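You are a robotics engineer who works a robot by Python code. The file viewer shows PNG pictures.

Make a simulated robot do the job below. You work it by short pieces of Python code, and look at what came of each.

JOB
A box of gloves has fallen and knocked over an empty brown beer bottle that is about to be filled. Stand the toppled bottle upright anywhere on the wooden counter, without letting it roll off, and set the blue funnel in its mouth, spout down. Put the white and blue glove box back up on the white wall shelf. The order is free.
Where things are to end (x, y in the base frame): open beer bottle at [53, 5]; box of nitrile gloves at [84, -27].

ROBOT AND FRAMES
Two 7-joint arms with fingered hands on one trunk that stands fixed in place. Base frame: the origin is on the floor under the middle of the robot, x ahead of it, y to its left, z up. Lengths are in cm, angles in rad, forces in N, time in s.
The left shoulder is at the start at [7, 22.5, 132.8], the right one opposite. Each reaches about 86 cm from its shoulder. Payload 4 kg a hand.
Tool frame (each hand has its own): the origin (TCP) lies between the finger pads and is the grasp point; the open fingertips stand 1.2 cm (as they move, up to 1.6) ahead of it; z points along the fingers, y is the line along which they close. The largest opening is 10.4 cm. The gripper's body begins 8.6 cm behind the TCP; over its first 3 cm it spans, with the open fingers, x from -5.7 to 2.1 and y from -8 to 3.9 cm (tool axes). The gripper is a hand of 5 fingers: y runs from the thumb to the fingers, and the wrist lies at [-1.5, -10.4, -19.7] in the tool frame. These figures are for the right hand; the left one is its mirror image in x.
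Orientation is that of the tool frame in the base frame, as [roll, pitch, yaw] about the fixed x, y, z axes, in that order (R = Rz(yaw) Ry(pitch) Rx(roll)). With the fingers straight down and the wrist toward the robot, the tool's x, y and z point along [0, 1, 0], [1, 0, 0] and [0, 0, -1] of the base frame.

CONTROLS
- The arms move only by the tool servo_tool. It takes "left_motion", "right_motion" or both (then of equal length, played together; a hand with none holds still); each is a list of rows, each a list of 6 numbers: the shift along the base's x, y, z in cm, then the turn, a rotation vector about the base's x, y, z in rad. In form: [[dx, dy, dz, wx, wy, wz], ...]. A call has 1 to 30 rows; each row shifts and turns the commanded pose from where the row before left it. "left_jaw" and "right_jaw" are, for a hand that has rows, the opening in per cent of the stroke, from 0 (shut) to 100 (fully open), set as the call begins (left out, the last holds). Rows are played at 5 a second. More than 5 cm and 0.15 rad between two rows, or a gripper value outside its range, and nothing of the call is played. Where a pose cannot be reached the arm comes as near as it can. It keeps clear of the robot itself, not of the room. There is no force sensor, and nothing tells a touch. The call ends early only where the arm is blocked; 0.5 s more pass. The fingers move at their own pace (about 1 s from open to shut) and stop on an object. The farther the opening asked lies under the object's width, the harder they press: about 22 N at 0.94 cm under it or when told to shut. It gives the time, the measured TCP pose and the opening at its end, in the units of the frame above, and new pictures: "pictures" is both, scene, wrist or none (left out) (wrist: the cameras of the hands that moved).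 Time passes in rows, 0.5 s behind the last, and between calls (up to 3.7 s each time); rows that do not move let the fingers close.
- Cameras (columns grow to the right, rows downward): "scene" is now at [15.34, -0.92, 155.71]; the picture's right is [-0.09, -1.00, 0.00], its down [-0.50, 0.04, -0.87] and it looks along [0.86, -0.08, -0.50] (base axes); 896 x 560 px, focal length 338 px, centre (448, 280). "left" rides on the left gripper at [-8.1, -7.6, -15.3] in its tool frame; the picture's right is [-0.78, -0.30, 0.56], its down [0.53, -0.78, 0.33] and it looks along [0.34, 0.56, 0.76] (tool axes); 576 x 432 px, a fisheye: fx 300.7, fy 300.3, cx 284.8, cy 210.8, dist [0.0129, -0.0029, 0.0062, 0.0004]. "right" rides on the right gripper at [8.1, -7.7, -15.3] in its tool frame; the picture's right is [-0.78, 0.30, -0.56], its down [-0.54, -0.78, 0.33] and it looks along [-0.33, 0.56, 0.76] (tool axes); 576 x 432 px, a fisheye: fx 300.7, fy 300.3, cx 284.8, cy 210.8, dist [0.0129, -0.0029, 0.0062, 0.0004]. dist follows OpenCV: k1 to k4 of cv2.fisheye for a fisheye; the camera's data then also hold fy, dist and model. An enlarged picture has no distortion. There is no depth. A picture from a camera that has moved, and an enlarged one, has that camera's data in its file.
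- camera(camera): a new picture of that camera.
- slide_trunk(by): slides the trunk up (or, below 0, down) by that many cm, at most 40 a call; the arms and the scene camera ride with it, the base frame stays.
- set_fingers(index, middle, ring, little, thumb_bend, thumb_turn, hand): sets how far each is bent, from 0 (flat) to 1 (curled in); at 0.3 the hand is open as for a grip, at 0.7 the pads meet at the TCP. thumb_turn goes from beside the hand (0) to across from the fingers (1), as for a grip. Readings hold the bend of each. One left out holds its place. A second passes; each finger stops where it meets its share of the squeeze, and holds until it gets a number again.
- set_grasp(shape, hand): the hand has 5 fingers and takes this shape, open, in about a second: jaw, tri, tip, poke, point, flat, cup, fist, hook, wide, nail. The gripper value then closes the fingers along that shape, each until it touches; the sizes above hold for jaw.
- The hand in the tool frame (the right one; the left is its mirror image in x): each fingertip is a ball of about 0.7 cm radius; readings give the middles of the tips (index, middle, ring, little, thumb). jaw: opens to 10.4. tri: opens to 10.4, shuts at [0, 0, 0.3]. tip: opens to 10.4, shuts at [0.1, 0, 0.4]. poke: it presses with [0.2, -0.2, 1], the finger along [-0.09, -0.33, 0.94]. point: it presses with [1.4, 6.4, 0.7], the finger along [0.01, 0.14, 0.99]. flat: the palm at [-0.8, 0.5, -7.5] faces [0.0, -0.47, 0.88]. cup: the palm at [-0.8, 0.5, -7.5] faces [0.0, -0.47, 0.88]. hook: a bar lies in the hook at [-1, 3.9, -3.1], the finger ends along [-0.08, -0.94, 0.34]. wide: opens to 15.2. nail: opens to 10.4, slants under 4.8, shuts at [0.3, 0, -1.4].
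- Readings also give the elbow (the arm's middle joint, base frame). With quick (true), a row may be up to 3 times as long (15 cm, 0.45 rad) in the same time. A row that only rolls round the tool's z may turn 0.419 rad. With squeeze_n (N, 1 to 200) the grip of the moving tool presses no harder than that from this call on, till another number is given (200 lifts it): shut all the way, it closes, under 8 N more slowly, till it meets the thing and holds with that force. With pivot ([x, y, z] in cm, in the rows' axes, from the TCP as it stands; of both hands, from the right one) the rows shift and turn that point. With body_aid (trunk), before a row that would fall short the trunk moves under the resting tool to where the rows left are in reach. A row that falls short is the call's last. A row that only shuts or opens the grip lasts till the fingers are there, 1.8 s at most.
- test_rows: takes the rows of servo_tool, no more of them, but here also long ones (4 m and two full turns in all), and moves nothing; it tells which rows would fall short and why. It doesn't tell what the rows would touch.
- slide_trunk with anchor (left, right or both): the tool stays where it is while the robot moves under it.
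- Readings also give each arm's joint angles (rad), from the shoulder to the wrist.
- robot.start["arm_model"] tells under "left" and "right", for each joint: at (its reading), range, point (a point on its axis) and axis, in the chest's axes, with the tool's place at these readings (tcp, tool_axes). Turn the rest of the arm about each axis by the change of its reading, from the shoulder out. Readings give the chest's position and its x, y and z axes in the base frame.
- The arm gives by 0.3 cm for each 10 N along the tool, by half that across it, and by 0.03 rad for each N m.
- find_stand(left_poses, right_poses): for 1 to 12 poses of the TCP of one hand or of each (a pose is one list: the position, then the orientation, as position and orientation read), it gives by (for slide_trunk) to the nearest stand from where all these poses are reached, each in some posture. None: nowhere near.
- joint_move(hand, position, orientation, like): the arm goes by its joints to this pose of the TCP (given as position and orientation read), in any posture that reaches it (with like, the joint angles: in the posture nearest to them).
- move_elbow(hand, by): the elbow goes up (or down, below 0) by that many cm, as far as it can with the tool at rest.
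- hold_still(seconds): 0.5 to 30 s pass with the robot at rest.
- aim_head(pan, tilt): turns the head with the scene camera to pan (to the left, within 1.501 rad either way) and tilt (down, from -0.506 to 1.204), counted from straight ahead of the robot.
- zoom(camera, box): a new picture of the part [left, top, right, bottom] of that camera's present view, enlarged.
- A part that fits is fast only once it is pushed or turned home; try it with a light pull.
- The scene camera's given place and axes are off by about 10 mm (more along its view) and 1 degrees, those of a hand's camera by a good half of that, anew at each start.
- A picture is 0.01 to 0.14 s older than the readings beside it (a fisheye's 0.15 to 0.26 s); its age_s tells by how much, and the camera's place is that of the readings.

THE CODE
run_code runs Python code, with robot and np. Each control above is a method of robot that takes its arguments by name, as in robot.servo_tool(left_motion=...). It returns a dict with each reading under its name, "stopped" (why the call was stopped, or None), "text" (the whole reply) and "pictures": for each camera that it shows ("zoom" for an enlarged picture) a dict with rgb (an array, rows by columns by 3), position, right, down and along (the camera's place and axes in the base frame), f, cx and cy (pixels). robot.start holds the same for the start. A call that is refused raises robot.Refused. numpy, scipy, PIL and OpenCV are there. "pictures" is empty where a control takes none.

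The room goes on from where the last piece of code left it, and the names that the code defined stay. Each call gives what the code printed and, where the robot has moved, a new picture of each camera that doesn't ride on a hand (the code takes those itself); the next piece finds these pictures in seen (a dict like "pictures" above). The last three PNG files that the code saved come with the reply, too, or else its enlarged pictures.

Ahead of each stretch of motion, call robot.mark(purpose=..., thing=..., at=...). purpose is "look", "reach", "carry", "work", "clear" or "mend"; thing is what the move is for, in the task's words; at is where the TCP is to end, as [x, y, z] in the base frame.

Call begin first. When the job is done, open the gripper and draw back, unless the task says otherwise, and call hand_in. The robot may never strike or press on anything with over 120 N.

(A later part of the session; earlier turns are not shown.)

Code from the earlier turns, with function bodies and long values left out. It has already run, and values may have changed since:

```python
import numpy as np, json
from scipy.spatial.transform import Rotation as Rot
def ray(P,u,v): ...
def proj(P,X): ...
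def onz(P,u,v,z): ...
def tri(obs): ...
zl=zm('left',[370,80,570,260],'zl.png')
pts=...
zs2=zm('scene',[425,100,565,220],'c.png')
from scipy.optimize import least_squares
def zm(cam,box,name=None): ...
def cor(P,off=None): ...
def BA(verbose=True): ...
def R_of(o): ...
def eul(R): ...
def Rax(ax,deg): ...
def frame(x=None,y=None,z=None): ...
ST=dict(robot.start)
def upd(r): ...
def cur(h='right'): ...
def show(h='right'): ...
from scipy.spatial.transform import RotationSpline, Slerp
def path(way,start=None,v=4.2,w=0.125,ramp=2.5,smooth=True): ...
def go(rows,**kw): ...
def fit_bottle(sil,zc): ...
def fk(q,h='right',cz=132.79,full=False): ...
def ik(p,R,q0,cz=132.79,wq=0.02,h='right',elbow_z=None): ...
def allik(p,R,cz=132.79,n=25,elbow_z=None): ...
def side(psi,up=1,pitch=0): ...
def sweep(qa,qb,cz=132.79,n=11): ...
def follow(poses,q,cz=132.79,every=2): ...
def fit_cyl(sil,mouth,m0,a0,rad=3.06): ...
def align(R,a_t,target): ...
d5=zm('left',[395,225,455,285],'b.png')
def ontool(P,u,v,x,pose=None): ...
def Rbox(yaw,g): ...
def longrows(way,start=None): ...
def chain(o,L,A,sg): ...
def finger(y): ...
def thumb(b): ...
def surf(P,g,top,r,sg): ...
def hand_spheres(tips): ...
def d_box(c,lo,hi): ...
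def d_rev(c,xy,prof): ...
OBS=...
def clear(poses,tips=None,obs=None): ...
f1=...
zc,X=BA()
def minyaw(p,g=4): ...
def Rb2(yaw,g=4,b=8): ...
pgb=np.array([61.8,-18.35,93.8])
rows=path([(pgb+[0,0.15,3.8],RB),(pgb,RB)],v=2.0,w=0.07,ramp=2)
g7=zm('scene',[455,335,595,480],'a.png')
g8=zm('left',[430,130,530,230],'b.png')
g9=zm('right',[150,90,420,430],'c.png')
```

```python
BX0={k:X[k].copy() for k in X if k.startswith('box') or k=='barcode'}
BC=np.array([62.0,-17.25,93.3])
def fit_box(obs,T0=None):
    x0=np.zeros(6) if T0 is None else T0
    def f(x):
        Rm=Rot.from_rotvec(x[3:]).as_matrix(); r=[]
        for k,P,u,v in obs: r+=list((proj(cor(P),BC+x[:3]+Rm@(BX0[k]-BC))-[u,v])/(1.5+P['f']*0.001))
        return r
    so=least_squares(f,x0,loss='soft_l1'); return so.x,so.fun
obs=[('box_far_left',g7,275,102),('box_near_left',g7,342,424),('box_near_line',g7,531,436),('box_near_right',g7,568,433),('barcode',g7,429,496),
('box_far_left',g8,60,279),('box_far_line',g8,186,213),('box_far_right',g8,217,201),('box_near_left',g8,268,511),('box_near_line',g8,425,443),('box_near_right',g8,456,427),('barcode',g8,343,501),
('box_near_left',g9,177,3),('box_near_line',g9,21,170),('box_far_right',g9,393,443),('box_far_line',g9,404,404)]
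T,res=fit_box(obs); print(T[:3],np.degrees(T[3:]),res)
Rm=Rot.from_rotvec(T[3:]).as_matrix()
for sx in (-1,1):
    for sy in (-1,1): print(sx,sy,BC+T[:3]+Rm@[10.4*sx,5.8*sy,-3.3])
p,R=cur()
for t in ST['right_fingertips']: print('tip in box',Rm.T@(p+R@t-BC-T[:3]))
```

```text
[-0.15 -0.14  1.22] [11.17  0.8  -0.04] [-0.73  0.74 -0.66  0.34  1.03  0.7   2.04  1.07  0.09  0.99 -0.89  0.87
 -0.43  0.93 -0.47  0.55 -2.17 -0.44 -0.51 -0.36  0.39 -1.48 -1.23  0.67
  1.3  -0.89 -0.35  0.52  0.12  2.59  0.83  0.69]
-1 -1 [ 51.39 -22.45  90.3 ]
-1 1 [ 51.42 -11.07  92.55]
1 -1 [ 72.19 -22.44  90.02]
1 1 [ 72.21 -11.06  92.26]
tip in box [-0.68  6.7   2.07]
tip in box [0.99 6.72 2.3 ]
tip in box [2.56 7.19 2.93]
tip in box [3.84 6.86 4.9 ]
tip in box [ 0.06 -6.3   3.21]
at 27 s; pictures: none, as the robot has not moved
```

```python
Rup=frame(y=[0,0,-1],z=[1,0,0]); Rdn=frame(y=[0,0,1],z=[1,0,0])
print('palm up pick'); allik(np.array([44.3,-16.5,93.3]),Rup,n=20,elbow_z=108)
print('palm up shelf'); allik(np.array([71,-27,151.3]),Rup,n=20,elbow_z=132)
print('palm down pick'); allik(np.array([44.3,-16.5,93.3]),Rdn,n=20,elbow_z=108)
print('palm down shelf'); allik(np.array([71,-27,151.3]),Rdn,n=20,elbow_z=122)
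print('edge',[onz(cor(f1),u,v,90) for u,v in [(480,551),(700,541),(880,532)]],[onz(cor(zl),u,v,90) for u,v in [(100,555),(300,456),(560,333)]],[onz(cor(d5),u,v,90) for u,v in [(340,571),(560,472)]])
h1=zm('scene',[430,460,700,560],'a.png'); h2=zm('right',[0,0,260,260],'b.png')
```

```text
palm up pick
   [ 0.21  0.75 -1.18  2.12 -0.45 -1.24 -1.73] elbow [ 12.99 -43.51 108.  ] wrist [ 24.58 -15.   103.74]
   [-0.51 -0.38 -0.02  2.12 -0.12 -0.68  2.86] elbow [ -6.08 -10.16 105.04] wrist [ 24.58 -15.01 103.75]
   [-0.48 -0.12 -0.18  2.12  2.84  0.74  0.14] elbow [ -6.31 -18.29 102.82] wrist [ 24.57 -14.99 103.73]
   [ 0.21  0.75 -1.18  2.12  2.69  1.24  1.42] elbow [ 12.98 -43.51 108.  ] wrist [ 24.58 -15.01 103.74]
palm up shelf
   [ 1.52  0.21 -0.2   1.32 -2.84  1.88  0.14] elbow [ 39.37 -29.09 133.26] wrist [ 51.27 -25.51 161.73]
   [ 1.52 -0.05  0.17  1.32 -0.15 -1.9   2.98] elbow [ 40.01 -21.03 133.14] wrist [ 51.28 -25.51 161.74]
   [ 1.54 -0.14  0.3   1.32  2.84  1.88 -0.26] elbow [ 39.76 -18.33 133.78] wrist [ 51.27 -25.5  161.73]
   [ 1.53  0.23 -0.22  1.32  0.33 -1.87 -2.98] elbow [ 39.25 -29.65 133.4 ] wrist [ 51.28 -25.5  161.74]
palm down pick
   [ 0.55  0.52 -1.93  1.31  1.59  1.99 -0.81] elbow [ 21.89 -37.14 107.19] wrist [ 24.58 -18.    82.86]
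   [-0.24 -0.38  0.4   1.31 -0.56  1.3   0.27] elbow [  1.41 -10.93 102.33] wrist [ 24.57 -17.99  82.87]
   [-0.24 -0.38  0.4   1.31  2.58 -1.3  -2.87] elbow [  1.42 -10.93 102.33] wrist [ 24.58 -17.99  82.86]
   [ 0.55  0.52 -1.93  1.31 -1.55 -1.99  2.33] elbow [ 21.9  -37.13 107.18] wrist [ 24.58 -17.99  82.86]
palm down shelf
   [ 1.08  0.68 -0.57  1.69 -0.54 -0.53  1.3 ] elbow [ 30.97 -42.52 122.  ] wrist [ 51.28 -28.49 140.86]
   [ 1.11 -0.38  0.61  1.69  0.64 -0.69 -1.13] elbow [ 35.5  -11.27 120.39] wrist [ 51.28 -28.5  140.86]
   [ 1.08  0.68 -0.57  1.69  2.61  0.53 -1.84] elbow [ 30.96 -42.52 122.  ] wrist [ 51.28 -28.5  140.86]
   [ 1.11 -0.38  0.61  1.69 -2.5   0.69  2.01] elbow [ 35.49 -11.27 120.38] wrist [ 51.28 -28.49 140.86]
edge [array([ 48.16, -22.36,  90.  ]), array([ 47.83, -35.83,  90.  ]), array([ 47.6 , -47.06,  90.  ])] [array([45.97, 12.02, 90.  ]), array([ 47.02, -18.31,  90.  ]), array([ 47.49, -47.54,  90.  ])] [array([46.9 ,  8.09, 90.  ]), array([46.88,  0.26, 90.  ])]
at 27 s; pictures: a.png, b.png
```

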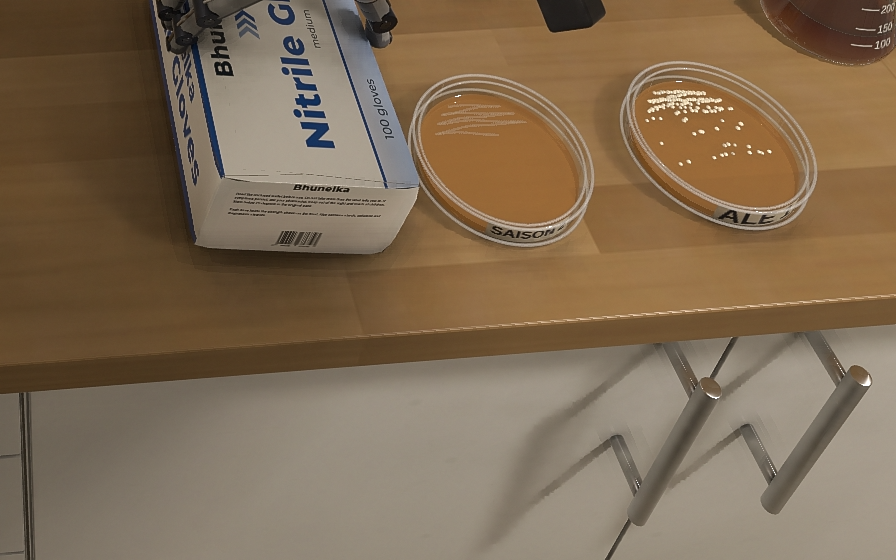

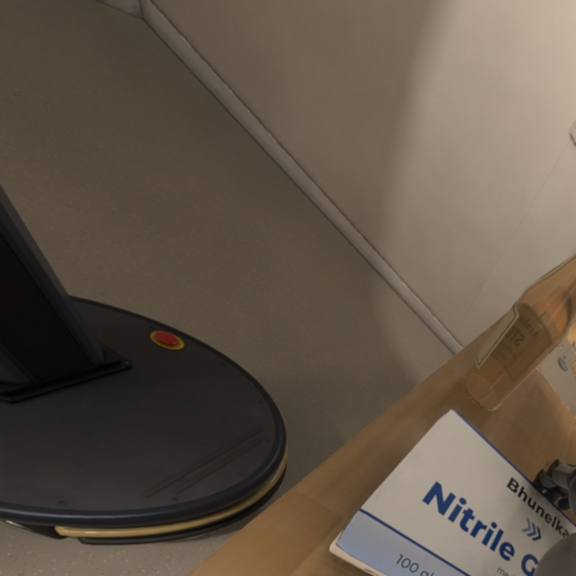

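```python
print([onz(cor(h1),u,v,90) for u,v in [(360,337),(560,320),(880,297)]],[onz(cor(h2),u,v,90) for u,v in [(200,563),(330,457),(455,356)]])
p,R=cur()
rows=path([(p+[0,0,-2.2],R)],v=0.9,ramp=1.5)+path([(p+[-9.6,0.6,-2.2],R)],start=(p+[0,0,-2.2],R),v=1.4,ramp=2)
print(len(rows),robot.test_rows(right_motion=rows)['text'])
clear(path.poses,obs=['bottle'])
```

```text
[array([ 47.33, -19.88,  90.  ]), array([ 47.46, -31.35,  90.  ]), array([ 47.44, -50.19,  90.  ])] [array([ 47.03, -25.75,  90.  ]), array([ 47.07, -16.22,  90.  ]), array([47.24,  6.88, 90.  ])]
13 every row is in reach
right fingertips at the last pose, as now bent (base frame): [[51.4, -10.7, 95.7], [53.1, -10.7, 95.8], [54.6, -10.4, 96.6], [56.0, -11.2, 98.4], [52.2, -23.7, 94.3]]
bottle [14.6 14.4 13.9 13.3 12.8 12.5 12.2 12.  11.9 11.8]
at 27 s; pictures: scene
```

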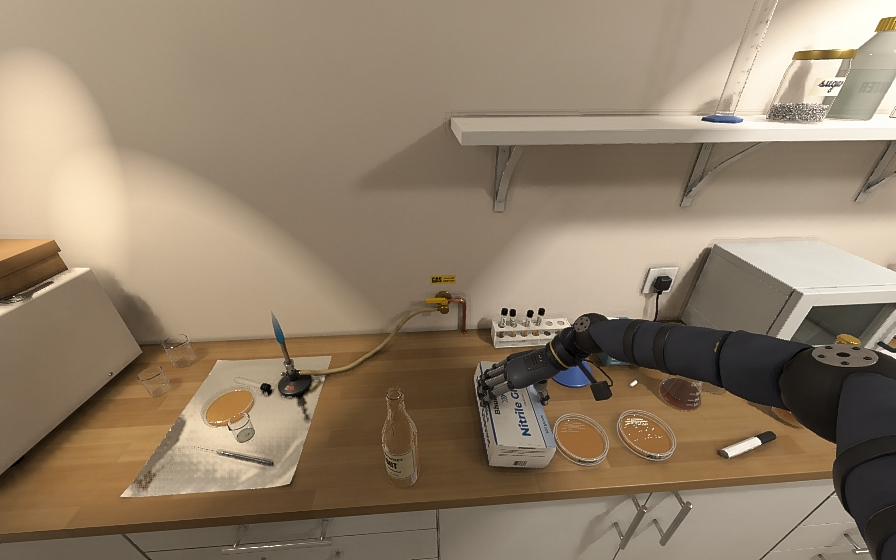

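```python
p,R=cur()
rows=path([(p+[0,0,-2.4],R)],v=0.9,ramp=1.5)+path([(p+[-9.5,0.6,-2.4],R)],start=(p+[0,0,-2.4],R),v=1.4,ramp=2)
robot.mark(purpose='mend',thing='box of nitrile gloves',at=(p+[-9.5,0.6,-2.4]).round(1).tolist())
r=go(rows)
i1=zm('scene',[455,380,615,555],'a.png'); i2=zm('left',[440,150,550,280],'b.png'); i3=zm('right',[130,60,420,430],'c.png')
```

```text
t 29.9 stopped None pos [52.64, -17.73, 95.1] ori [3.087, 0.152, -3.138] gap 12.68 
 bend [0.24, 0.25, 0.24, 0.2, 0.02, 0.99] tips [[0.4, 7.11, -0.6], [-1.28, 6.88, -0.24], [-2.9, 6.82, -0.51], [-4.38, 6.42, -2.52], [-0.08, -6.25, -0.12]] 
 q [1.538, 0.815, -2.121, 1.545, -0.73, 0.564, 1.614] elbow [30.68, -45.1, 130.79] chest [-0.02, 0.09, 132.83]
at 30 s; pictures: scene, a.png, b.png, c.png
```

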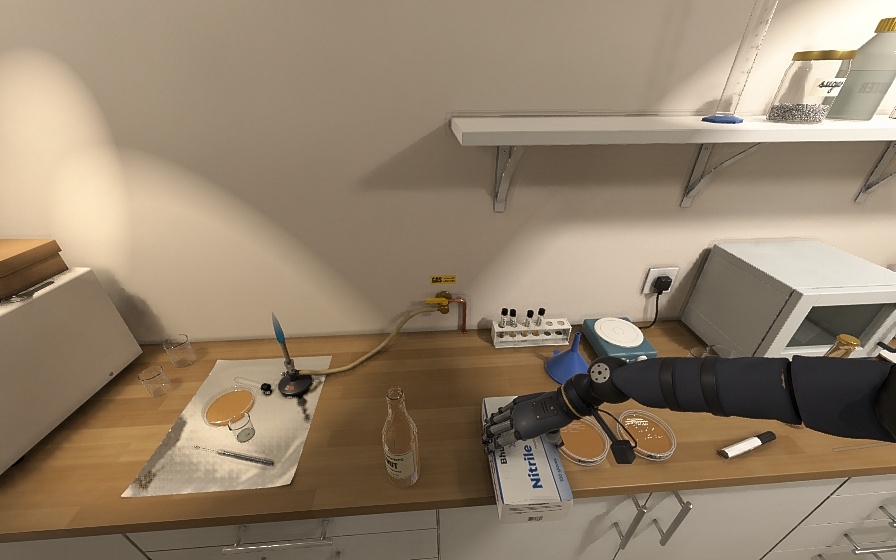

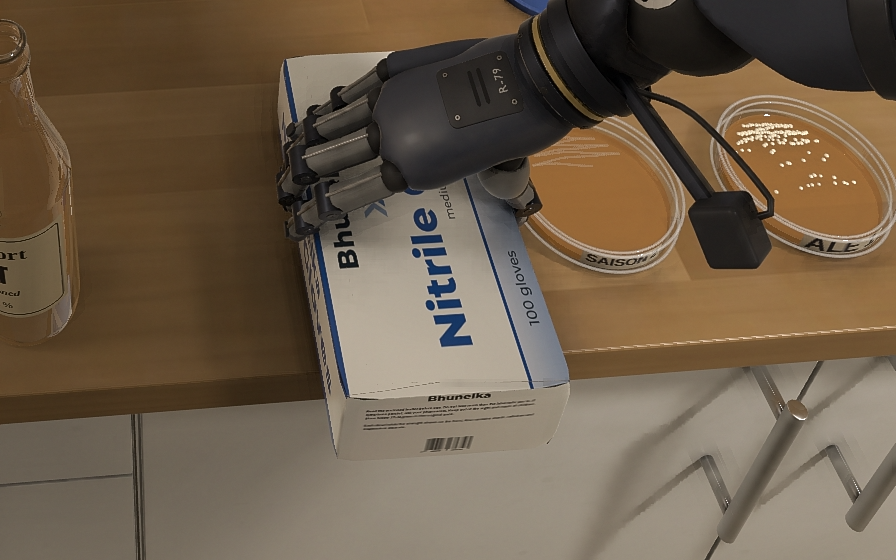

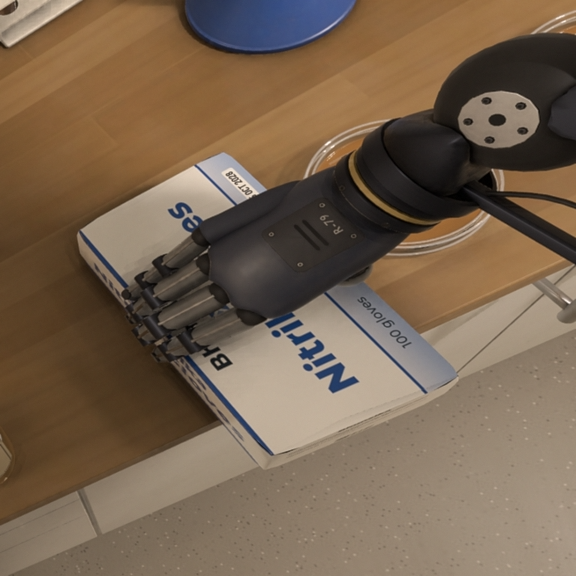

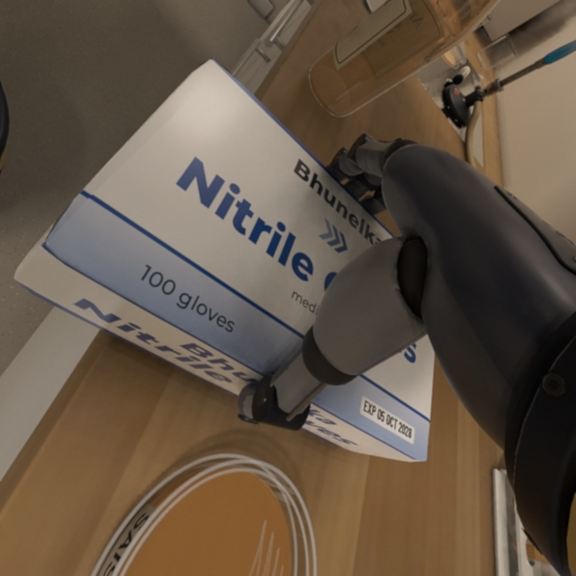

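```python
obs=[('box_far_left',i1,285,59),('box_near_left',i1,347,398),('box_near_line',i1,531,388),('box_near_right',i1,569,381),('barcode',i1,448,445),
('box_far_left',i2,77,231),('box_far_line',i2,195,165),('box_far_right',i2,223,153),('box_near_left',i2,272,455),('box_near_line',i2,428,393),('box_near_right',i2,458,376),
('box_near_left',i3,212,60),('box_near_line',i3,81,194),('box_near_right',i3,42,245),('box_far_right',i3,426,460),('box_far_line',i3,430,421)]
T,res=fit_box(obs,np.array([-9,0,0,0,0,0.])); print(BC+T[:3],np.degrees(T[3:]),res)
p,R=cur(); qn=np.array(ST['right_joint angles'])
pre=np.array([36.5,-17,93.4])
for nm,Rt in (('up',Rup),('down',Rdn)):
  for via,fr in (([42,-19,106],0.35),([44,-22,108],0.5),([38,-19,103],0.5)):
    Rv=Slerp([0,1],Rot.from_matrix([R,Rt]))(fr).as_matrix()
    rows=path([(p+[0,0,4],R),(np.array(via,float),Rv),(pre,Rt)],v=4,w=0.14)
    print(nm,via,len(rows),robot.test_rows(right_motion=rows)['text'].split('\n')[0])
  follow(path.poses,qn,every=3)
```

```text
[ 52.9  -17.55  93.39] [ 1.35  0.6  -0.5 ] [-0.31  1.06  0.23  0.59  1.59  1.76  2.07  1.81 -0.03  1.66  0.46  0.94
  0.47  1.6   1.09  1.09 -0.82  0.34 -0.83  0.53  0.56  0.1   1.9  -0.47
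  1.95  0.13  1.29  3.17  0.26  1.08  0.95 -0.27]
up [42, -19, 106] 18 right hand would fall short: row 11, 12, 13, 14, 17, 18 (row 11: joint 4 at its end (1 is at the shoulder); short by 1.1 cm and 0.14 rad; another posture of the arm reaches the last pose; with body_aid the robot looks for a place from which the rows are in reach)
up [44, -22, 108] 18 right hand would fall short: row 12, 13, 14, 16, 17, 18 (row 12: joint 4 at its end (1 is at the shoulder); short by 0.9 cm and 0.07 rad; another posture of the arm reaches the last pose; with body_aid the robot looks for a place from which the rows are in reach)
up [38, -19, 103] 18 right hand would fall short: row 10, 11, 12, 13, 16, 17 (row 10: joint 4 at its end (1 is at the shoulder); short by 0.4 cm and 0.07 rad; another posture of the arm reaches the last pose; with body_aid the robot looks for a place from which the rows are in reach)
0 [ 52.64 -17.73  95.1 ] [ 1.54  0.82 -2.13  1.55 -0.73  0.56  1.62] e 0.0 elb [ 30.77 -45.38 131.1 ] wr [ 51.26 -29.24 114.23]
3 [ 52.   -17.79 100.12] [ 1.76  0.83 -2.24  1.71 -0.87  0.55  1.76] e 0.0 elb [ 30.22 -45.8  135.89] wr [ 49.91 -27.75 120.04]
6 [ 45.   -18.42 102.23] [ 2.07  0.79 -2.55  2.14 -1.7   0.42  2.39] e 0.0 elb [ 28.81 -45.17 142.91] wr [ 39.82 -23.71 123.33]
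9 [ 38.36 -18.98 102.98] [ 2.04  0.78 -2.55  2.49 -2.44  0.81  2.83] e 0.07 elb [ 29.34 -44.97 142.17] wr [ 29.18 -20.3  123.28]
12 [ 37.21 -18.75 101.73] [ 1.81  0.54 -2.55  2.49 -2.75  1.19  2.88] e 2.27 elb [ 35.48 -38.43 137.97] wr [ 25.48 -16.59 118.26]
15 [ 36.62 -17.87  97.43] [ 1.53  0.27 -2.55  2.43 -2.84  1.66  2.79] e 3.15 elb [ 38.95 -30.35 129.77] wr [ 20.07 -12.6  112.63]
18 [ 36.5 -17.   93.4] [ 1.35  0.13 -2.55  2.25 -2.84  1.83  2.64] e 6.05 elb [ 38.66 -25.78 123.92] wr [ 18.52  -9.27 106.97]
down [42, -19, 106] 18 every row is in reach
down [44, -22, 108] 18 every row is in reach
down [38, -19, 103] 18 every row is in reach
0 [ 52.64 -17.73  95.1 ] [ 1.54  0.82 -2.13  1.55 -0.73  0.56  1.62] e 0.0 elb [ 30.77 -45.38 131.1 ] wr [ 51.26 -29.24 114.23]
3 [ 52.03 -17.79 100.09] [ 1.64  0.94 -2.13  1.72 -0.75  0.47  1.68] e 0.0 elb [ 27.81 -48.16 133.15] wr [ 48.53 -30.58 118.09]
6 [ 45.06 -18.42 102.21] [ 1.19  1.33 -1.78  2.12 -0.66  0.09  1.38] e 0.0 elb [ 15.99 -54.05 128.79] wr [ 35.03 -33.59 115.23]
9 [ 38.37 -18.98 102.98] [-0.65  0.96 -0.03  2.28 -0.56  0.17  0.83] e 0.0 elb [ -2.98 -49.49 116.52] wr [ 22.83 -33.68 109.49]
12 [ 37.21 -18.75 101.74] [-0.72  0.35  0.06  2.14 -0.53  0.53  0.5 ] e 0.0 elb [-12.03 -33.8  108.23] wr [ 18.02 -30.23 101.22]
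15 [ 36.62 -17.87  97.44] [-0.64 -0.06  0.09  1.78 -0.37  0.97  0.22] e 0.0 elb [-11.   -20.81 105.11] wr [ 16.23 -23.87  90.47]
18 [ 36.5 -17.   93.4] [-0.49 -0.21  0.13  1.43 -0.25  1.3   0.1 ] e 0.0 elb [ -6.54 -15.97 103.34] wr [ 16.78 -18.49  82.96]
at 30 s; pictures: scene
```

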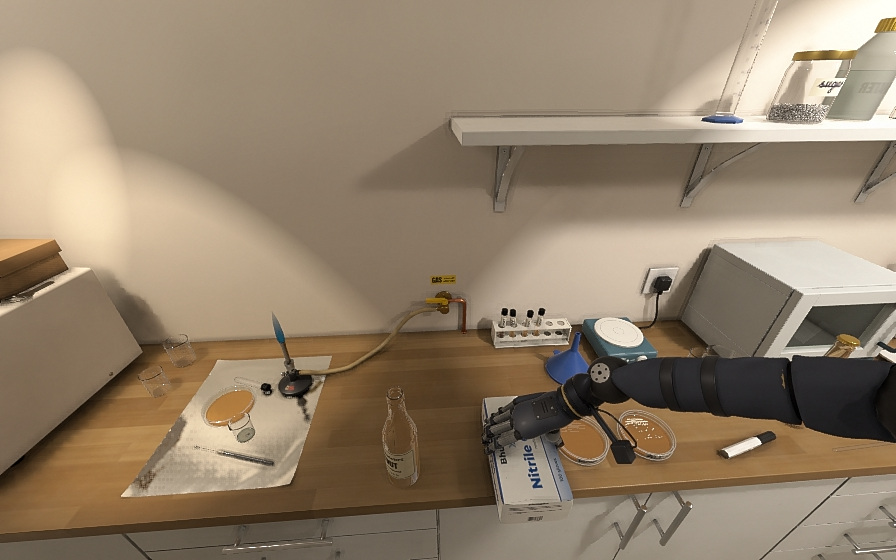

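```python
OBS['box']=lambda c:d_box(c,[42.4,-23.45,90],[63.4,-11.65,96.7])
OBS['counter']=lambda c:d_box(c,[47.0,-200,0],[96,200,90])
OBS['bottle']=lambda c:d_rev(c,[52.4,5.0],[(90,3.1),(103,3.1),(107.5,1.6),(113.1,1.35)])
wide_tips=[[0.63,8.38,-1.56],[-1.08,8.25,-1.33],[-2.84,8.39,-1.73],[-4.51,7.56,-3.52],[0.03,-8.34,-1.48]]
p,R=cur()
pre=np.array([39.0,-18,93.0])
sl=Slerp([0,1],Rot.from_matrix([R,Rdn]))
rows=path([(p+[0,0,3.5],R),(np.array([45,-18,101.5]),sl(0.4).as_matrix()),(np.array([39.6,-18,97.5]),sl(0.8).as_matrix()),(pre,Rdn)],v=3.6,w=0.135)
print(len(rows),robot.test_rows(right_motion=rows)['text'])
clear(path.poses,tips=wide_tips,obs=['box','counter','bottle'])
qe=follow(path.poses,qn,every=4)
way=[(p+[0,0,3.5],R),(np.array([45,-18,101.5]),sl(0.4).as_matrix()),(np.array([39.6,-18,97.5]),sl(0.8).as_matrix()),(pre,Rdn),(np.array([45.3,-18,92.75]),Rdn),(np.array([45.3,-18,100]),Rdn),(np.array([47,-22,125]),Rdn),(np.array([49,-27,152.5]),Rdn),(np.array([71,-27,152]),Rdn),(np.array([71,-27,150.7]),Rdn)]
print(robot.test_rows(right_motion=longrows(way))['text'])
path(way[4:],start=(pre,Rdn)); follow(path.poses,qe,every=3)
```

```text
18 every row is in reach
right fingertips at the last pose, as now bent (base frame): [[37.9, -17.7, 99.5], [38.2, -19.4, 99.3], [38.1, -21.0, 99.1], [36.1, -22.4, 98.8], [38.6, -18.1, 86.2]]
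bottle [10.6 10.6 10.6 10.7 11.  11.7 12.6 13.6 14.6 15.6 16.7 17.7 18.7 19.6
 20.5 21.3 22.2 22.7 23. ]
box [0.6 1.7 3.2 3.3 3.3 3.  2.5 1.8 1.1 1.3 2.3 3.4 4.2 4.7 4.9 5.  5.6 6.1
 5.8]
counter [5.3 6.5 8.8 9.  9.  8.7 8.4 8.4 8.5 8.6 8.7 8.9 9.2 9.4 9.5 9.4 9.1 8.9
 8.7]
0 [ 52.64 -17.73  95.1 ] [ 1.54  0.82 -2.13  1.55 -0.73  0.56  1.62] e 0.0 elb [ 30.77 -45.38 131.1 ] wr [ 51.26 -29.24 114.23]
4 [ 51.12 -17.8  100.28] [ 1.57  1.04 -2.08  1.82 -0.73  0.33  1.62] e 0.0 elb [ 25.17 -50.08 131.74] wr [ 45.28 -31.74 116.77]
8 [ 45.  -18.  101.5] [-0.03  1.17 -0.57  2.12 -0.53  0.08  0.99] e 0.0 elb [  8.22 -52.41 118.79] wr [ 31.06 -33.16 110.21]
12 [ 40.8  -18.    99.39] [-0.58  0.34 -0.01  2.01 -0.53  0.52  0.48] e 0.0 elb [ -8.43 -33.51 105.7 ] wr [ 21.6  -29.45  98.83]
16 [ 39.09 -18.    94.74] [-0.5  -0.12  0.11  1.56 -0.3   1.12  0.15] e 0.0 elb [ -6.87 -18.68 103.02] wr [ 18.89 -21.79  85.93]
18 [ 39. -18.  93.] [-0.42 -0.18  0.14  1.39 -0.24  1.28  0.11] e 0.0 elb [ -4.53 -16.78 102.34] wr [ 19.28 -19.49  82.56]
right hand would fall short: row 8 (row 8: joint 4 at its end (1 is at the shoulder); short by 19.6 cm and 0.0 rad; another posture of the arm reaches the last pose; with body_aid the robot looks for a place from which the rows are in reach)
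right fingertips at the last pose, as now bent (base frame): [[69.9, -26.7, 157.2], [70.3, -28.4, 157.0], [70.1, -30.0, 156.8], [68.1, -31.4, 156.5], [70.6, -27.1, 143.9]]
0 [ 39. -18.  93.] [-0.42 -0.18  0.14  1.39 -0.24  1.28  0.11] e 0.0 elb [ -4.53 -16.78 102.34] wr [ 19.28 -19.49  82.56]
3 [ 45.3  -18.    94.67] [-0.29 -0.18  0.14  1.37 -0.25  1.16  0.11] e 0.0 elb [ -0.4  -16.89 101.06] wr [ 25.58 -19.49  84.23]
6 [ 45.52 -18.52 106.98] [-0.42 -0.19  0.07  1.88 -0.29  0.78  0.18] e 0.0 elb [ -4.49 -16.39 102.4 ] wr [ 25.8  -20.01  96.54]
9 [ 46.51 -20.84 119.05] [-0.38 -0.1   0.05  2.25 -0.3   0.36  0.28] e 0.0 elb [ -3.32 -19.42 101.53] wr [ 26.79 -22.33 108.61]
12 [ 47.32 -23.08 131.15] [-0.14  0.14  0.03  2.49 -0.49 -0.16  0.61] e 0.22 elb [  4.49 -27.25 100.18] wr [ 27.8  -24.6  120.54]
15 [ 47.81 -25.29 143.28] [ 0.43  1.07 -0.3   2.49 -0.67 -0.89  1.47] e 2.51 elb [ 15.55 -51.12 118.67] wr [ 30.68 -27.62 132.23]
18 [ 51.77 -27.   152.49] [ 0.8   0.92 -0.23  2.39 -0.13 -0.92  1.02] e 0.0 elb [ 22.93 -48.53 120.13] wr [ 32.05 -28.49 142.05]
21 [ 64.1  -27.   152.36] [ 0.95  0.7  -0.38  1.96 -0.29 -0.65  1.  ] e 0.0 elb [ 28.94 -43.21 119.34] wr [ 44.38 -28.49 141.92]
24 [ 71.  -27.  150.7] [ 0.99  0.55 -0.38  1.7  -0.43 -0.46  1.03] e 0.0 elb [ 31.73 -39.23 118.64] wr [ 51.28 -28.49 140.26]
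at 30 s; pictures: scene
```

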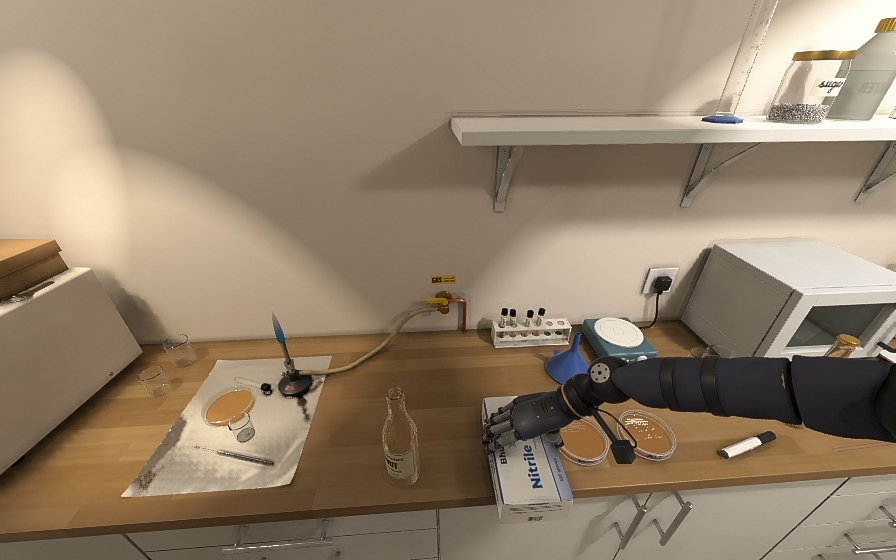

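```python
pc=np.array([52.41,-17.64,94.48]); Rc=R_of([3.071,0.141,3.138])
sl=Slerp([0,1],Rot.from_matrix([Rc,Rdn]))
pre=np.array([39.0,-18,92.9])
rows=[[0,0,0.2,0,0,0],[0,0,0.3,0,0,0]]+path([(pc+[0,0,4.6],Rc),(np.array([44.5,-18,102.7]),sl(0.4).as_matrix()),(np.array([39.4,-18,97.8]),sl(0.8).as_matrix()),(pre,Rdn)],start=(pc+[0,0,0.5],Rc),v=3.6,w=0.135)
clear(path.poses,tips=wide_tips,obs=['box'])
t=robot.test_rows(right_motion=rows)['text']; print(t)
if t.startswith('every'):
    robot.mark(purpose='mend',thing='box of nitrile gloves',at=[45.3,-18,92.75])
    r=go(rows,right_jaw=100)
    if not r['stopped']:
        upd(robot.set_grasp(shape='jaw',hand='right')); show()
    j1=zm('scene',[455,380,615,560],'a.png'); j2=zm('left',[440,150,570,300],'b.png'); j3=zm('right',[100,60,420,430],'c.png')
```

```text
box [0.4 1.5 3.  3.7 3.8 3.7 3.3 2.7 2.1 2.  2.7 3.7 4.5 5.  5.1 5.1 5.6 6.
 5.7]
every row is in reach
right fingertips at the last pose, as now bent (base frame): [[38.3, -17.7, 100.0], [38.6, -19.4, 99.8], [38.4, -21.0, 99.7], [36.4, -22.4, 99.4], [38.8, -18.2, 86.7]]
t 35.0 stopped None pos [38.84, -18.11, 92.9] ori [1.568, 0.0, 1.576] gap 15.21 
 bend [0.14, 0.16, 0.13, 0.0, 0.0, 1.0] tips [[0.62, 8.21, -1.36], [-1.1, 8.34, -1.3], [-2.81, 8.34, -1.7], [-4.56, 7.77, -3.77], [0.04, -8.27, -1.51]] 
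 q [-0.417, 0.075, -0.185, 1.382, 0.159, 1.274, -0.173] elbow [-4.55, -24.64, 102.11] chest [-0.03, 0.04, 132.81]
t 35.9 stopped None pos [38.84, -18.14, 92.88] ori [1.57, 0.001, 1.575] gap 10.19 
 bend [0.28, 0.29, 0.28, 0.27, 0.22, 1.0] tips [[0.63, 6.07, 0.16], [-1.11, 6.07, 0.27], [-2.81, 6.22, -0.17], [-4.43, 6.01, -2.11], [-0.02, -5.99, 0.1]] 
 q [-0.419, 0.077, -0.185, 1.384, 0.159, 1.271, -0.173] elbow [-4.55, -24.64, 102.11] chest [-0.01, 0.04, 132.81]
at 36 s; pictures: scene, a.png, b.png, c.png
```

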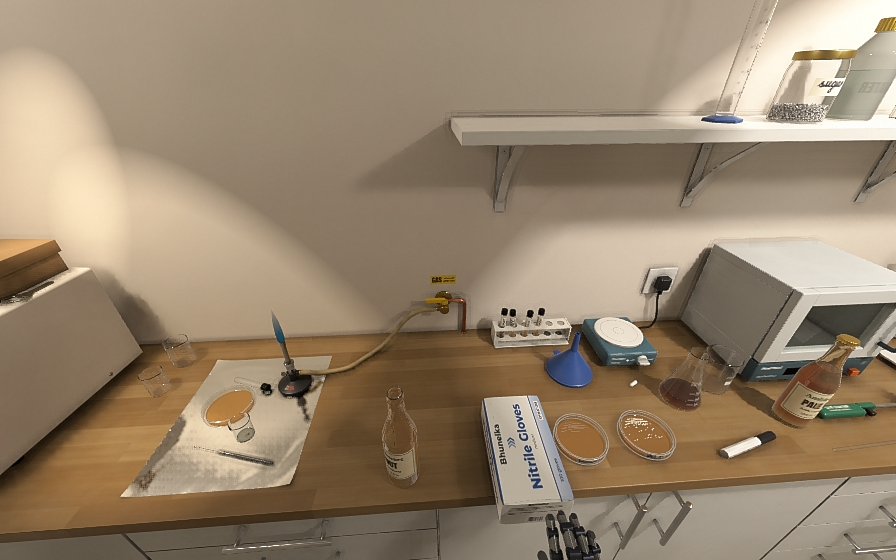

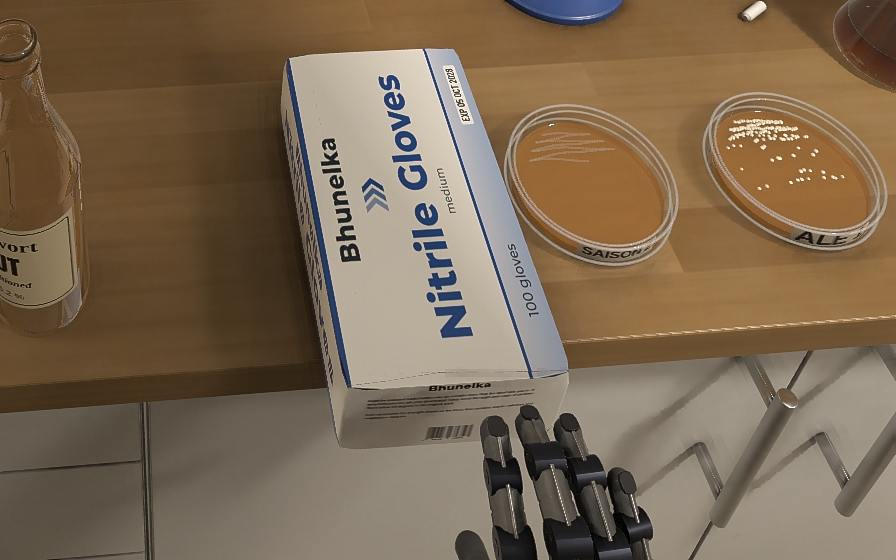

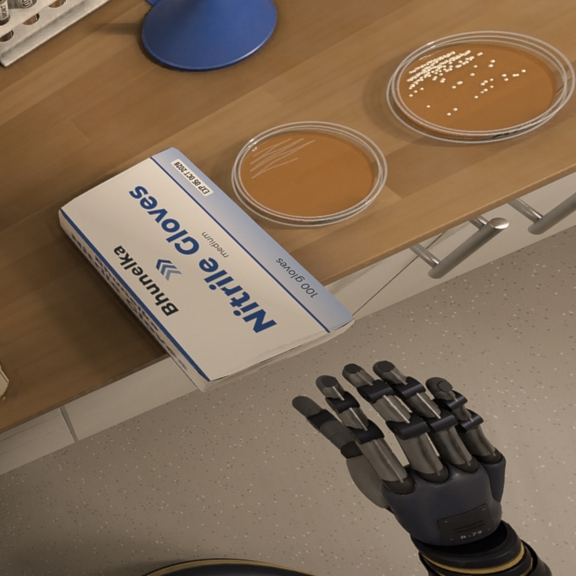

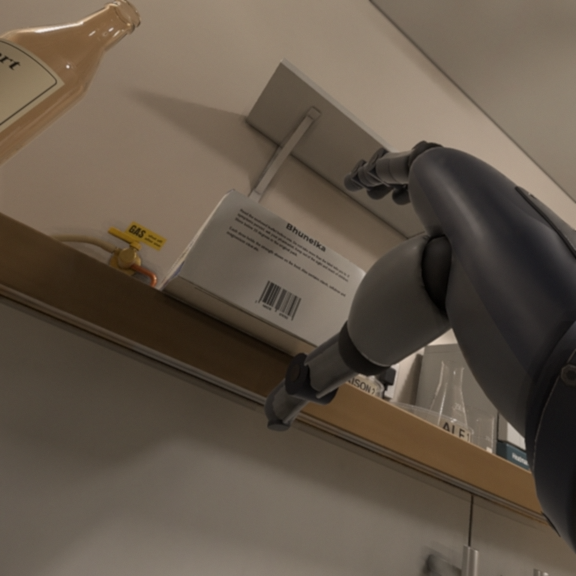

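```python
j4=zm('right',[225,115,335,205],'a.png'); j5=zm('right',[130,95,230,175],'b.png'); j6=zm('right',[190,190,310,310],'c.png')
for k in ('shelf_fb','shelf_ft','mouth3'): print(k,proj(cor(j4),X[k]),proj(cor(j5),X[k]))
```

```text
shelf_fb [  54.39 -121.57] [594.03  56.52]
shelf_ft [  75.04 -150.62] [613.27  29.46]
mouth3 [-590.61 -356.31] [  -6.77 -162.14]
at 36 s; pictures: a.png, b.png, c.png
```

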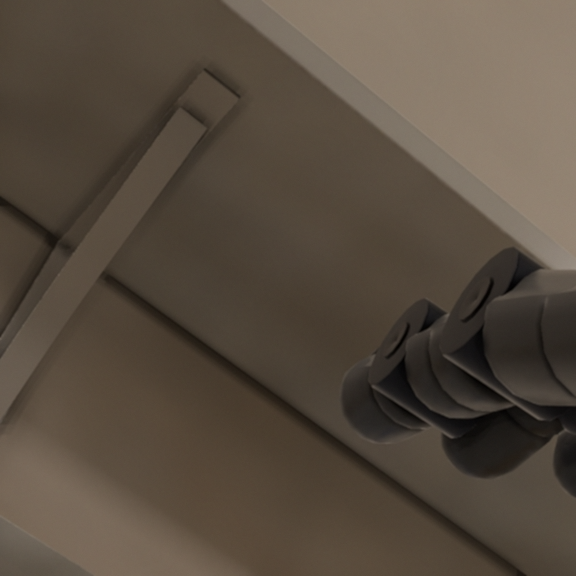

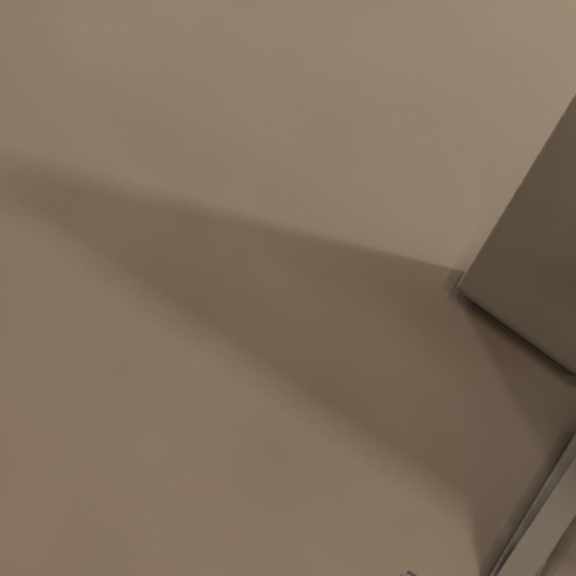

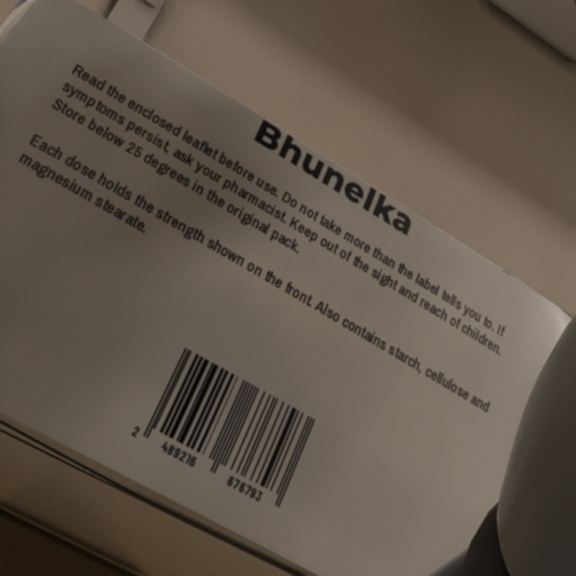

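```python
j7=zm('right',[190,70,270,160],'a.png'); j8=zm('right',[60,30,160,130],'b.png')
print(proj(cor(j7),X['shelf_fb']),proj(cor(j7),X['shelf_ft']),proj(cor(j8),X['mouth3']))
```

```text
[334.85 122.3 ] [357.23  90.83] [439.27 266.84]
at 36 s; pictures: a.png, b.png
```

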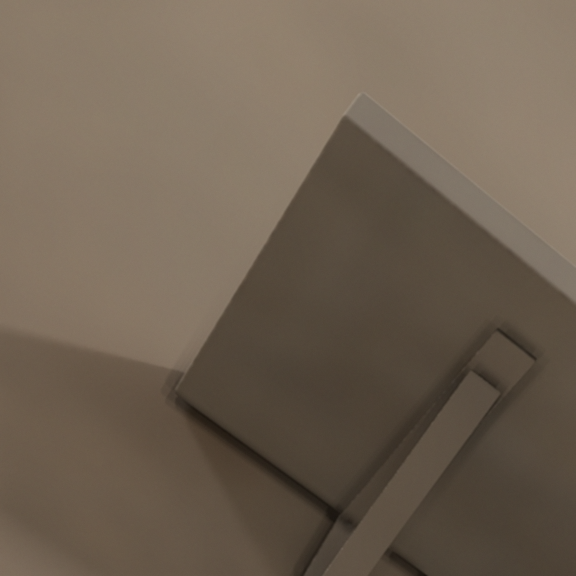

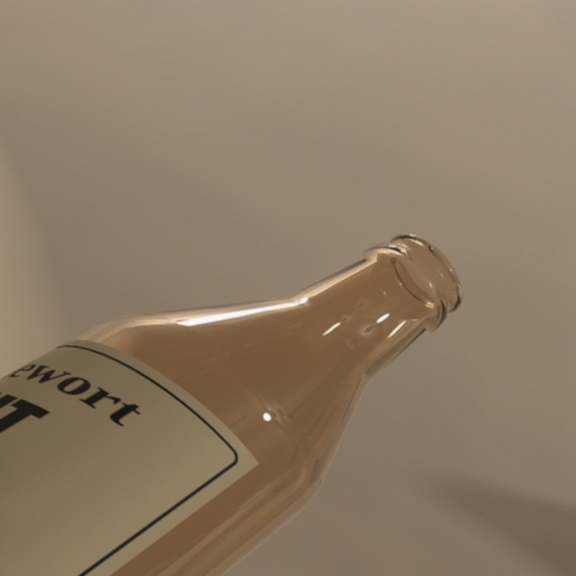

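```python
pts['shelf_ft'].append((j7,362,94)); pts['shelf_fb'].append((j7,345,117)); pts['mouth3'].append((j8,427,273))
pts['shelf_bb']=[(j7,176,392),(zs2,244,131)]
pts['barcode2']=[(j6,230,425),(j1,449,432)]
for k,o in {'fl':[(j1,289,58),(j2,58,210)],'fr':[(j1,454,49),(j2,173,147)],'nl':[(j1,350,388),(j2,210,382),(j3,232,190)],'nr':[(j1,568,371),(j2,354,319)]}.items(): pts['box2_'+k]=o
zc,X=BA()
def onx(P,u,v,x):
    o,d=ray(cor(P),u,v); return o+d*(x-o[0])/d[0]
print('edge',[onz(cor(j3),u,v,90) for u,v in [(5,214),(150,286),(500,457)]],[onz(cor(j1),u,v,90) for u,v in [(100,380),(300,362),(600,338),(850,320)]])
print('box bottom near left',onx(j3,160,290,42.5),onx(j3,172,277,42.4))
```

```text
cost 47.72757415669541 zc 89.92465775230443 +- 0.11321285335411477
scene [-0.14  0.11  0.33] [-0.96 -0.8  -0.43]
left [ 0.09 -0.13 -0.89] [ 0.17 -0.14  0.28]
right [ 0.59  0.19 -0.52] [-0.   -0.44  0.37]
box_far_left [ 72.46 -11.37  96.61] sd [0.3  0.11 0.45] [0.9, 0.6, 1.0]
box_far_line [ 72.44 -20.79  96.82] sd [0.18 0.08 0.25] [0.6, 1.3, 1.4, 0.6]
box_far_right [ 72.25 -22.89  96.82] sd [0.19 0.08 0.26] [1.1, 0.4, 0.9, 0.6]
box_near_left [ 51.79 -11.36  96.35] sd [0.06 0.08 0.14] [1.6, 2.4, 1.3, 2.6, 1.0]
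box_near_line [ 51.5  -20.81  96.58] sd [0.06 0.07 0.14] [0.5, 1.6, 2.5, 3.0, 0.4]
box_near_right [ 51.71 -22.93  96.6 ] sd [0.07 0.07 0.15] [2.1, 0.3, 2.3, 5.1, 1.3]
funnel_tip [ 76.15 -36.4  102.62] sd [0.32 0.22 0.42] [1.0, 0.7, 0.7]
stirbar [ 70.66 -50.73  90.35] sd [0.22 0.21 0.22] [0.2, 0.6, 0.5]
tab [ 83.13 -35.88  90.14] sd [0.24 0.16 0.22] [1.6, 1.1, 1.3]
rack_fl [ 86.41 -19.2   89.91] sd [0.24 0.13 0.22] [1.5, 1.5, 0.4]
rack_fr [ 86.29 -40.49  89.93] sd [0.25 0.17 0.22] [0.7, 0.5, 0.4]
barcode [ 51.36 -17.09  91.62] sd [0.18 0.12 0.41] [1.9, 0.1, 1.7]
mat_fr [86.42 25.95 89.96] sd [0.24 0.16 0.22] [0.3, 0.6, 0.2, 0.9]
mat_fl [87.11 56.37 89.81] sd [0.25 0.26 0.22] [0.9, 1.0, 2.8, 3.5]
mat_nr [51.99 26.12 90.57] sd [0.13 0.16 0.2 ] [1.3, 2.6, 1.1, 5.1]
loop [61.25 48.17 90.05] sd [0.15 0.2  0.18] [1.6, 1.1, 0.2, 2.9]
shelf_ft [ 72.92  -7.25 148.01] sd [0.11 0.08 0.13] [1.1, 0.3, 1.8, 3.0]
shelf_fb [ 73.03  -7.22 146.04] sd [0.11 0.08 0.13] [1.5, 1.8, 3.1, 4.3]
shelf_bt [ 94.92  -7.24 147.88] sd [0.41 0.12 0.2 ] [2.0, 1.4, 1.1]
lab_top [62.46  3.23 95.77] sd [0.12 0.07 0.25] [1.6, 0.5, 1.0, 1.2]
lab_bot [62.42 -4.31 95.76] sd [0.12 0.08 0.23] [2.5, 1.4, 1.4, 2.0]
mouth [63.46 14.7  93.09] sd [0.14 0.09 0.31] [1.4, 5.3, 2.5, 1.5, 3.2]
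mouth2 [ 52.59   3.14 113.73] sd [0.08 0.07 0.07] [2.7, 4.3, 2.7]
mat_nl [51.96 56.04 90.17] sd [0.18 0.35 0.3 ] [2.0, 1.4]
mouth3 [ 52.6    5.06 112.82] sd [0.07 0.06 0.07] [2.3, 0.1, 1.8, 2.6]
shelf_bb [ 94.43  -7.27 146.04] sd [0.23 0.12 0.17] [1.5, 1.3]
barcode2 [ 42.56 -17.24  91.6 ] sd [0.11 0.08 0.07] [1.1, 4.1]
box2_fl [ 63.67 -11.83  96.59] sd [0.42 0.18 0.63] [1.3, 1.4]
box2_fr [ 63.46 -23.42  96.77] sd [0.39 0.25 0.6 ] [0.8, 0.8]
box2_nl [ 42.77 -11.59  96.53] sd [0.09 0.09 0.13] [1.5, 2.1, 2.6]
box2_nr [ 42.65 -23.13  96.84] sd [0.2  0.22 0.51] [0.8, 0.8]
edge [array([46.5, -2.5, 90. ]), array([ 46.95, -10.58,  90.  ]), array([ 47.84, -46.3 ,  90.  ])] [array([47.3 ,  1.42, 90.  ]), array([ 47.43, -10.26,  90.  ]), array([ 47.46, -28.31,  90.  ]), array([ 47.38, -43.8 ,  90.  ])]
box bottom near left [ 42.5  -11.08  89.1 ] [ 42.4  -11.22  89.91]
at 36 s; pictures: none, as the robot has not moved
```

```python
OBS['box']=lambda c:d_box(c,[42.5,-23.3,90],[63.6,-11.6,96.7])
pgb=np.array([45.3,-17.9,92.8])
rows=path([(pgb,Rdn)],v=2.0,ramp=2)
clear(path.poses,obs=['box','counter'])
t=robot.test_rows(right_motion=rows)['text']; print(t)
robot.mark(purpose='reach',thing='box of nitrile gloves',at=pgb.tolist())
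r=go(rows)
k0=zm('right',[130,130,420,420],'a.png')
if not r['stopped'] and np.linalg.norm(cur()[0]-pgb)<0.35:
    r=go([[0]*6],right_jaw=0)
    k1=zm('scene',[455,380,615,560],'b.png'); k3=zm('right',[130,130,420,420],'c.png')
```

```text
box [3.3 2.7 1.7 1.4 1.  1. ]
counter [7.3 6.5 5.  3.1 1.6 0.8]
every row is in reach
right fingertips at the last pose, as now bent (base frame): [[45.5, -17.3, 98.9], [45.6, -19.0, 98.8], [45.2, -20.7, 99.0], [43.2, -22.3, 98.8], [45.4, -17.8, 86.7]]
t 37.4 stopped None pos [45.38, -17.87, 92.92] ori [1.567, 0.001, 1.566] gap 9.62 
 bend [0.31, 0.3, 0.3, 0.3, 0.35, 0.97] tips [[0.6, 5.54, 0.3], [-1.07, 5.96, 0.41], [-2.78, 6.0, 0.02], [-4.35, 5.73, -1.9], [0.12, -5.89, 0.07]] 
 q [-0.223, 0.155, -0.332, 1.272, 0.349, 1.244, -0.286] elbow [1.54, -26.63, 100.61] chest [-0.03, 0.05, 132.82]
t 39.8 stopped None pos [45.33, -17.88, 92.95] ori [1.573, 0.0, 1.567] gap 6.52 
 bend [0.35, 0.45, 0.44, 0.39, 0.51, 1.0] tips [[0.64, 4.95, 0.54], [-1.09, 4.07, 0.4], [-2.71, 4.08, 0.1], [-4.27, 4.8, -1.47], [0.03, -3.35, 0.32]] 
 q [-0.229, 0.155, -0.332, 1.281, 0.351, 1.236, -0.286] elbow [1.52, -26.92, 100.64] chest [-0.06, 0.06, 132.82]
at 40 s; pictures: scene, a.png, b.png, c.png
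```

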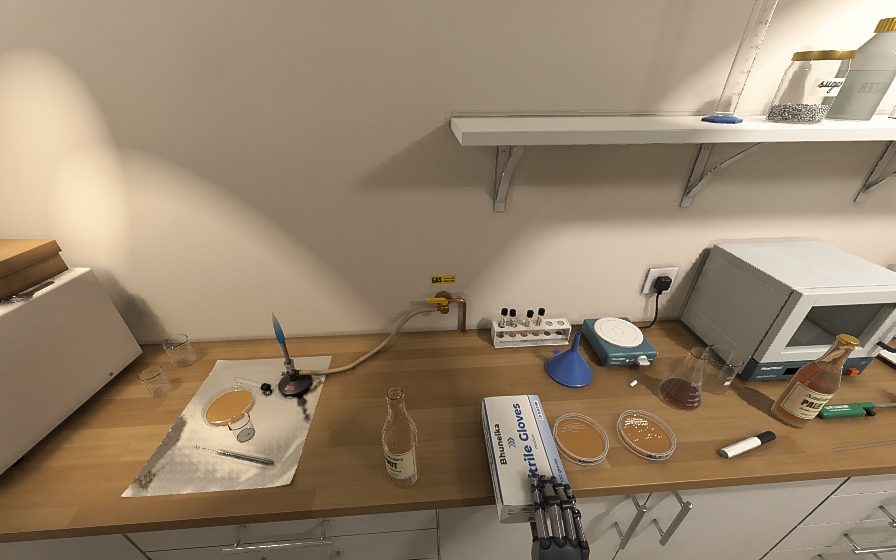

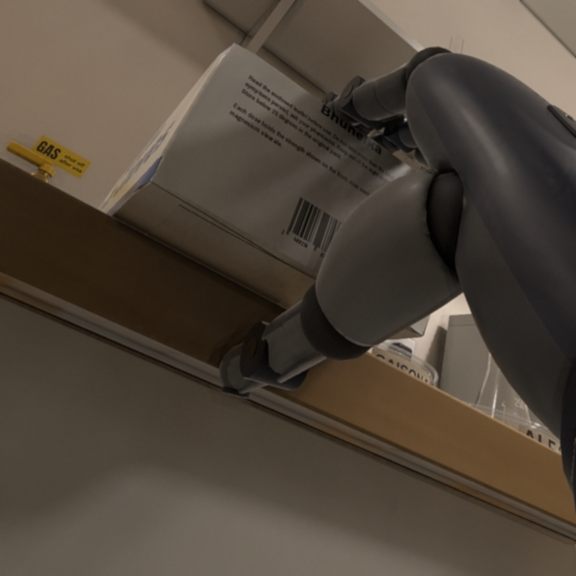

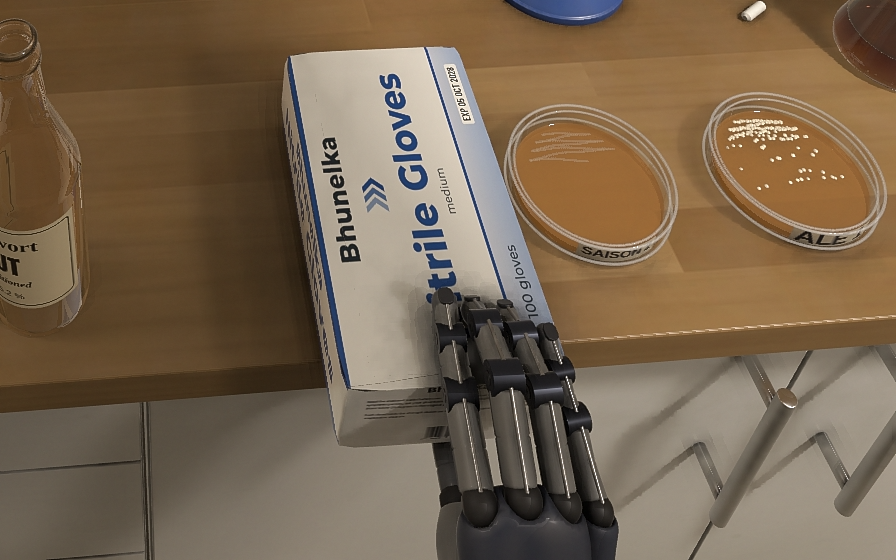

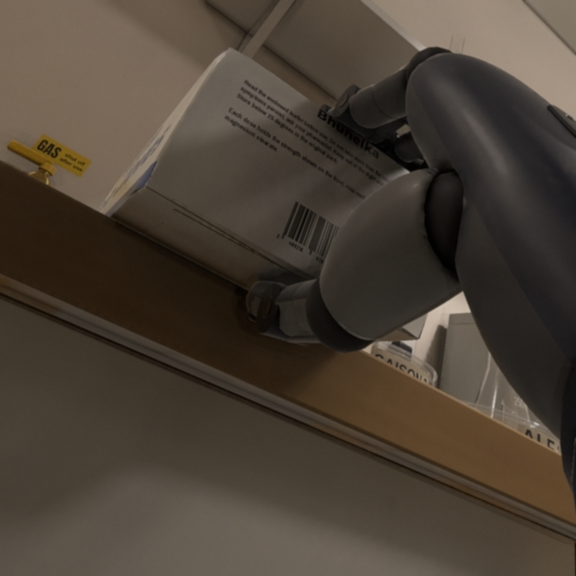

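```python
k4=zm('scene',[520,462,590,532],'a.png'); k5=zm('left',[485,205,535,255],'b.png'); k6=zm('right',[255,155,345,245],'c.png')
p,R=cur()
for t in ST['right_fingertips']: print(p+R@t,[proj(cor(P),p+R@t) for P in (k4,k5,k6)])
```

```text
[ 45.88 -17.24  97.9 ] [array([273.6 , 127.49]), array([283.02, 354.73]), array([219.93, 290.58])]
[ 45.73 -18.97  97.02] [array([350.76, 151.79]), array([339.76, 338.73]), array([320.58, 423.86])]
[ 45.43 -20.59  97.03] [array([430.83, 160.67]), array([402.25, 321.54]), array([440.29, 486.21])]
[ 43.85 -22.14  97.75] [array([536.9, 214.5]), array([504.35, 332.36]), array([640.4 , 465.21])]
[ 45.64 -17.85  89.6 ] [array([255.57, 342.02]), array([272.32, 407.25]), array([  28.43, 1000.22])]
at 40 s; pictures: a.png, b.png, c.png
```

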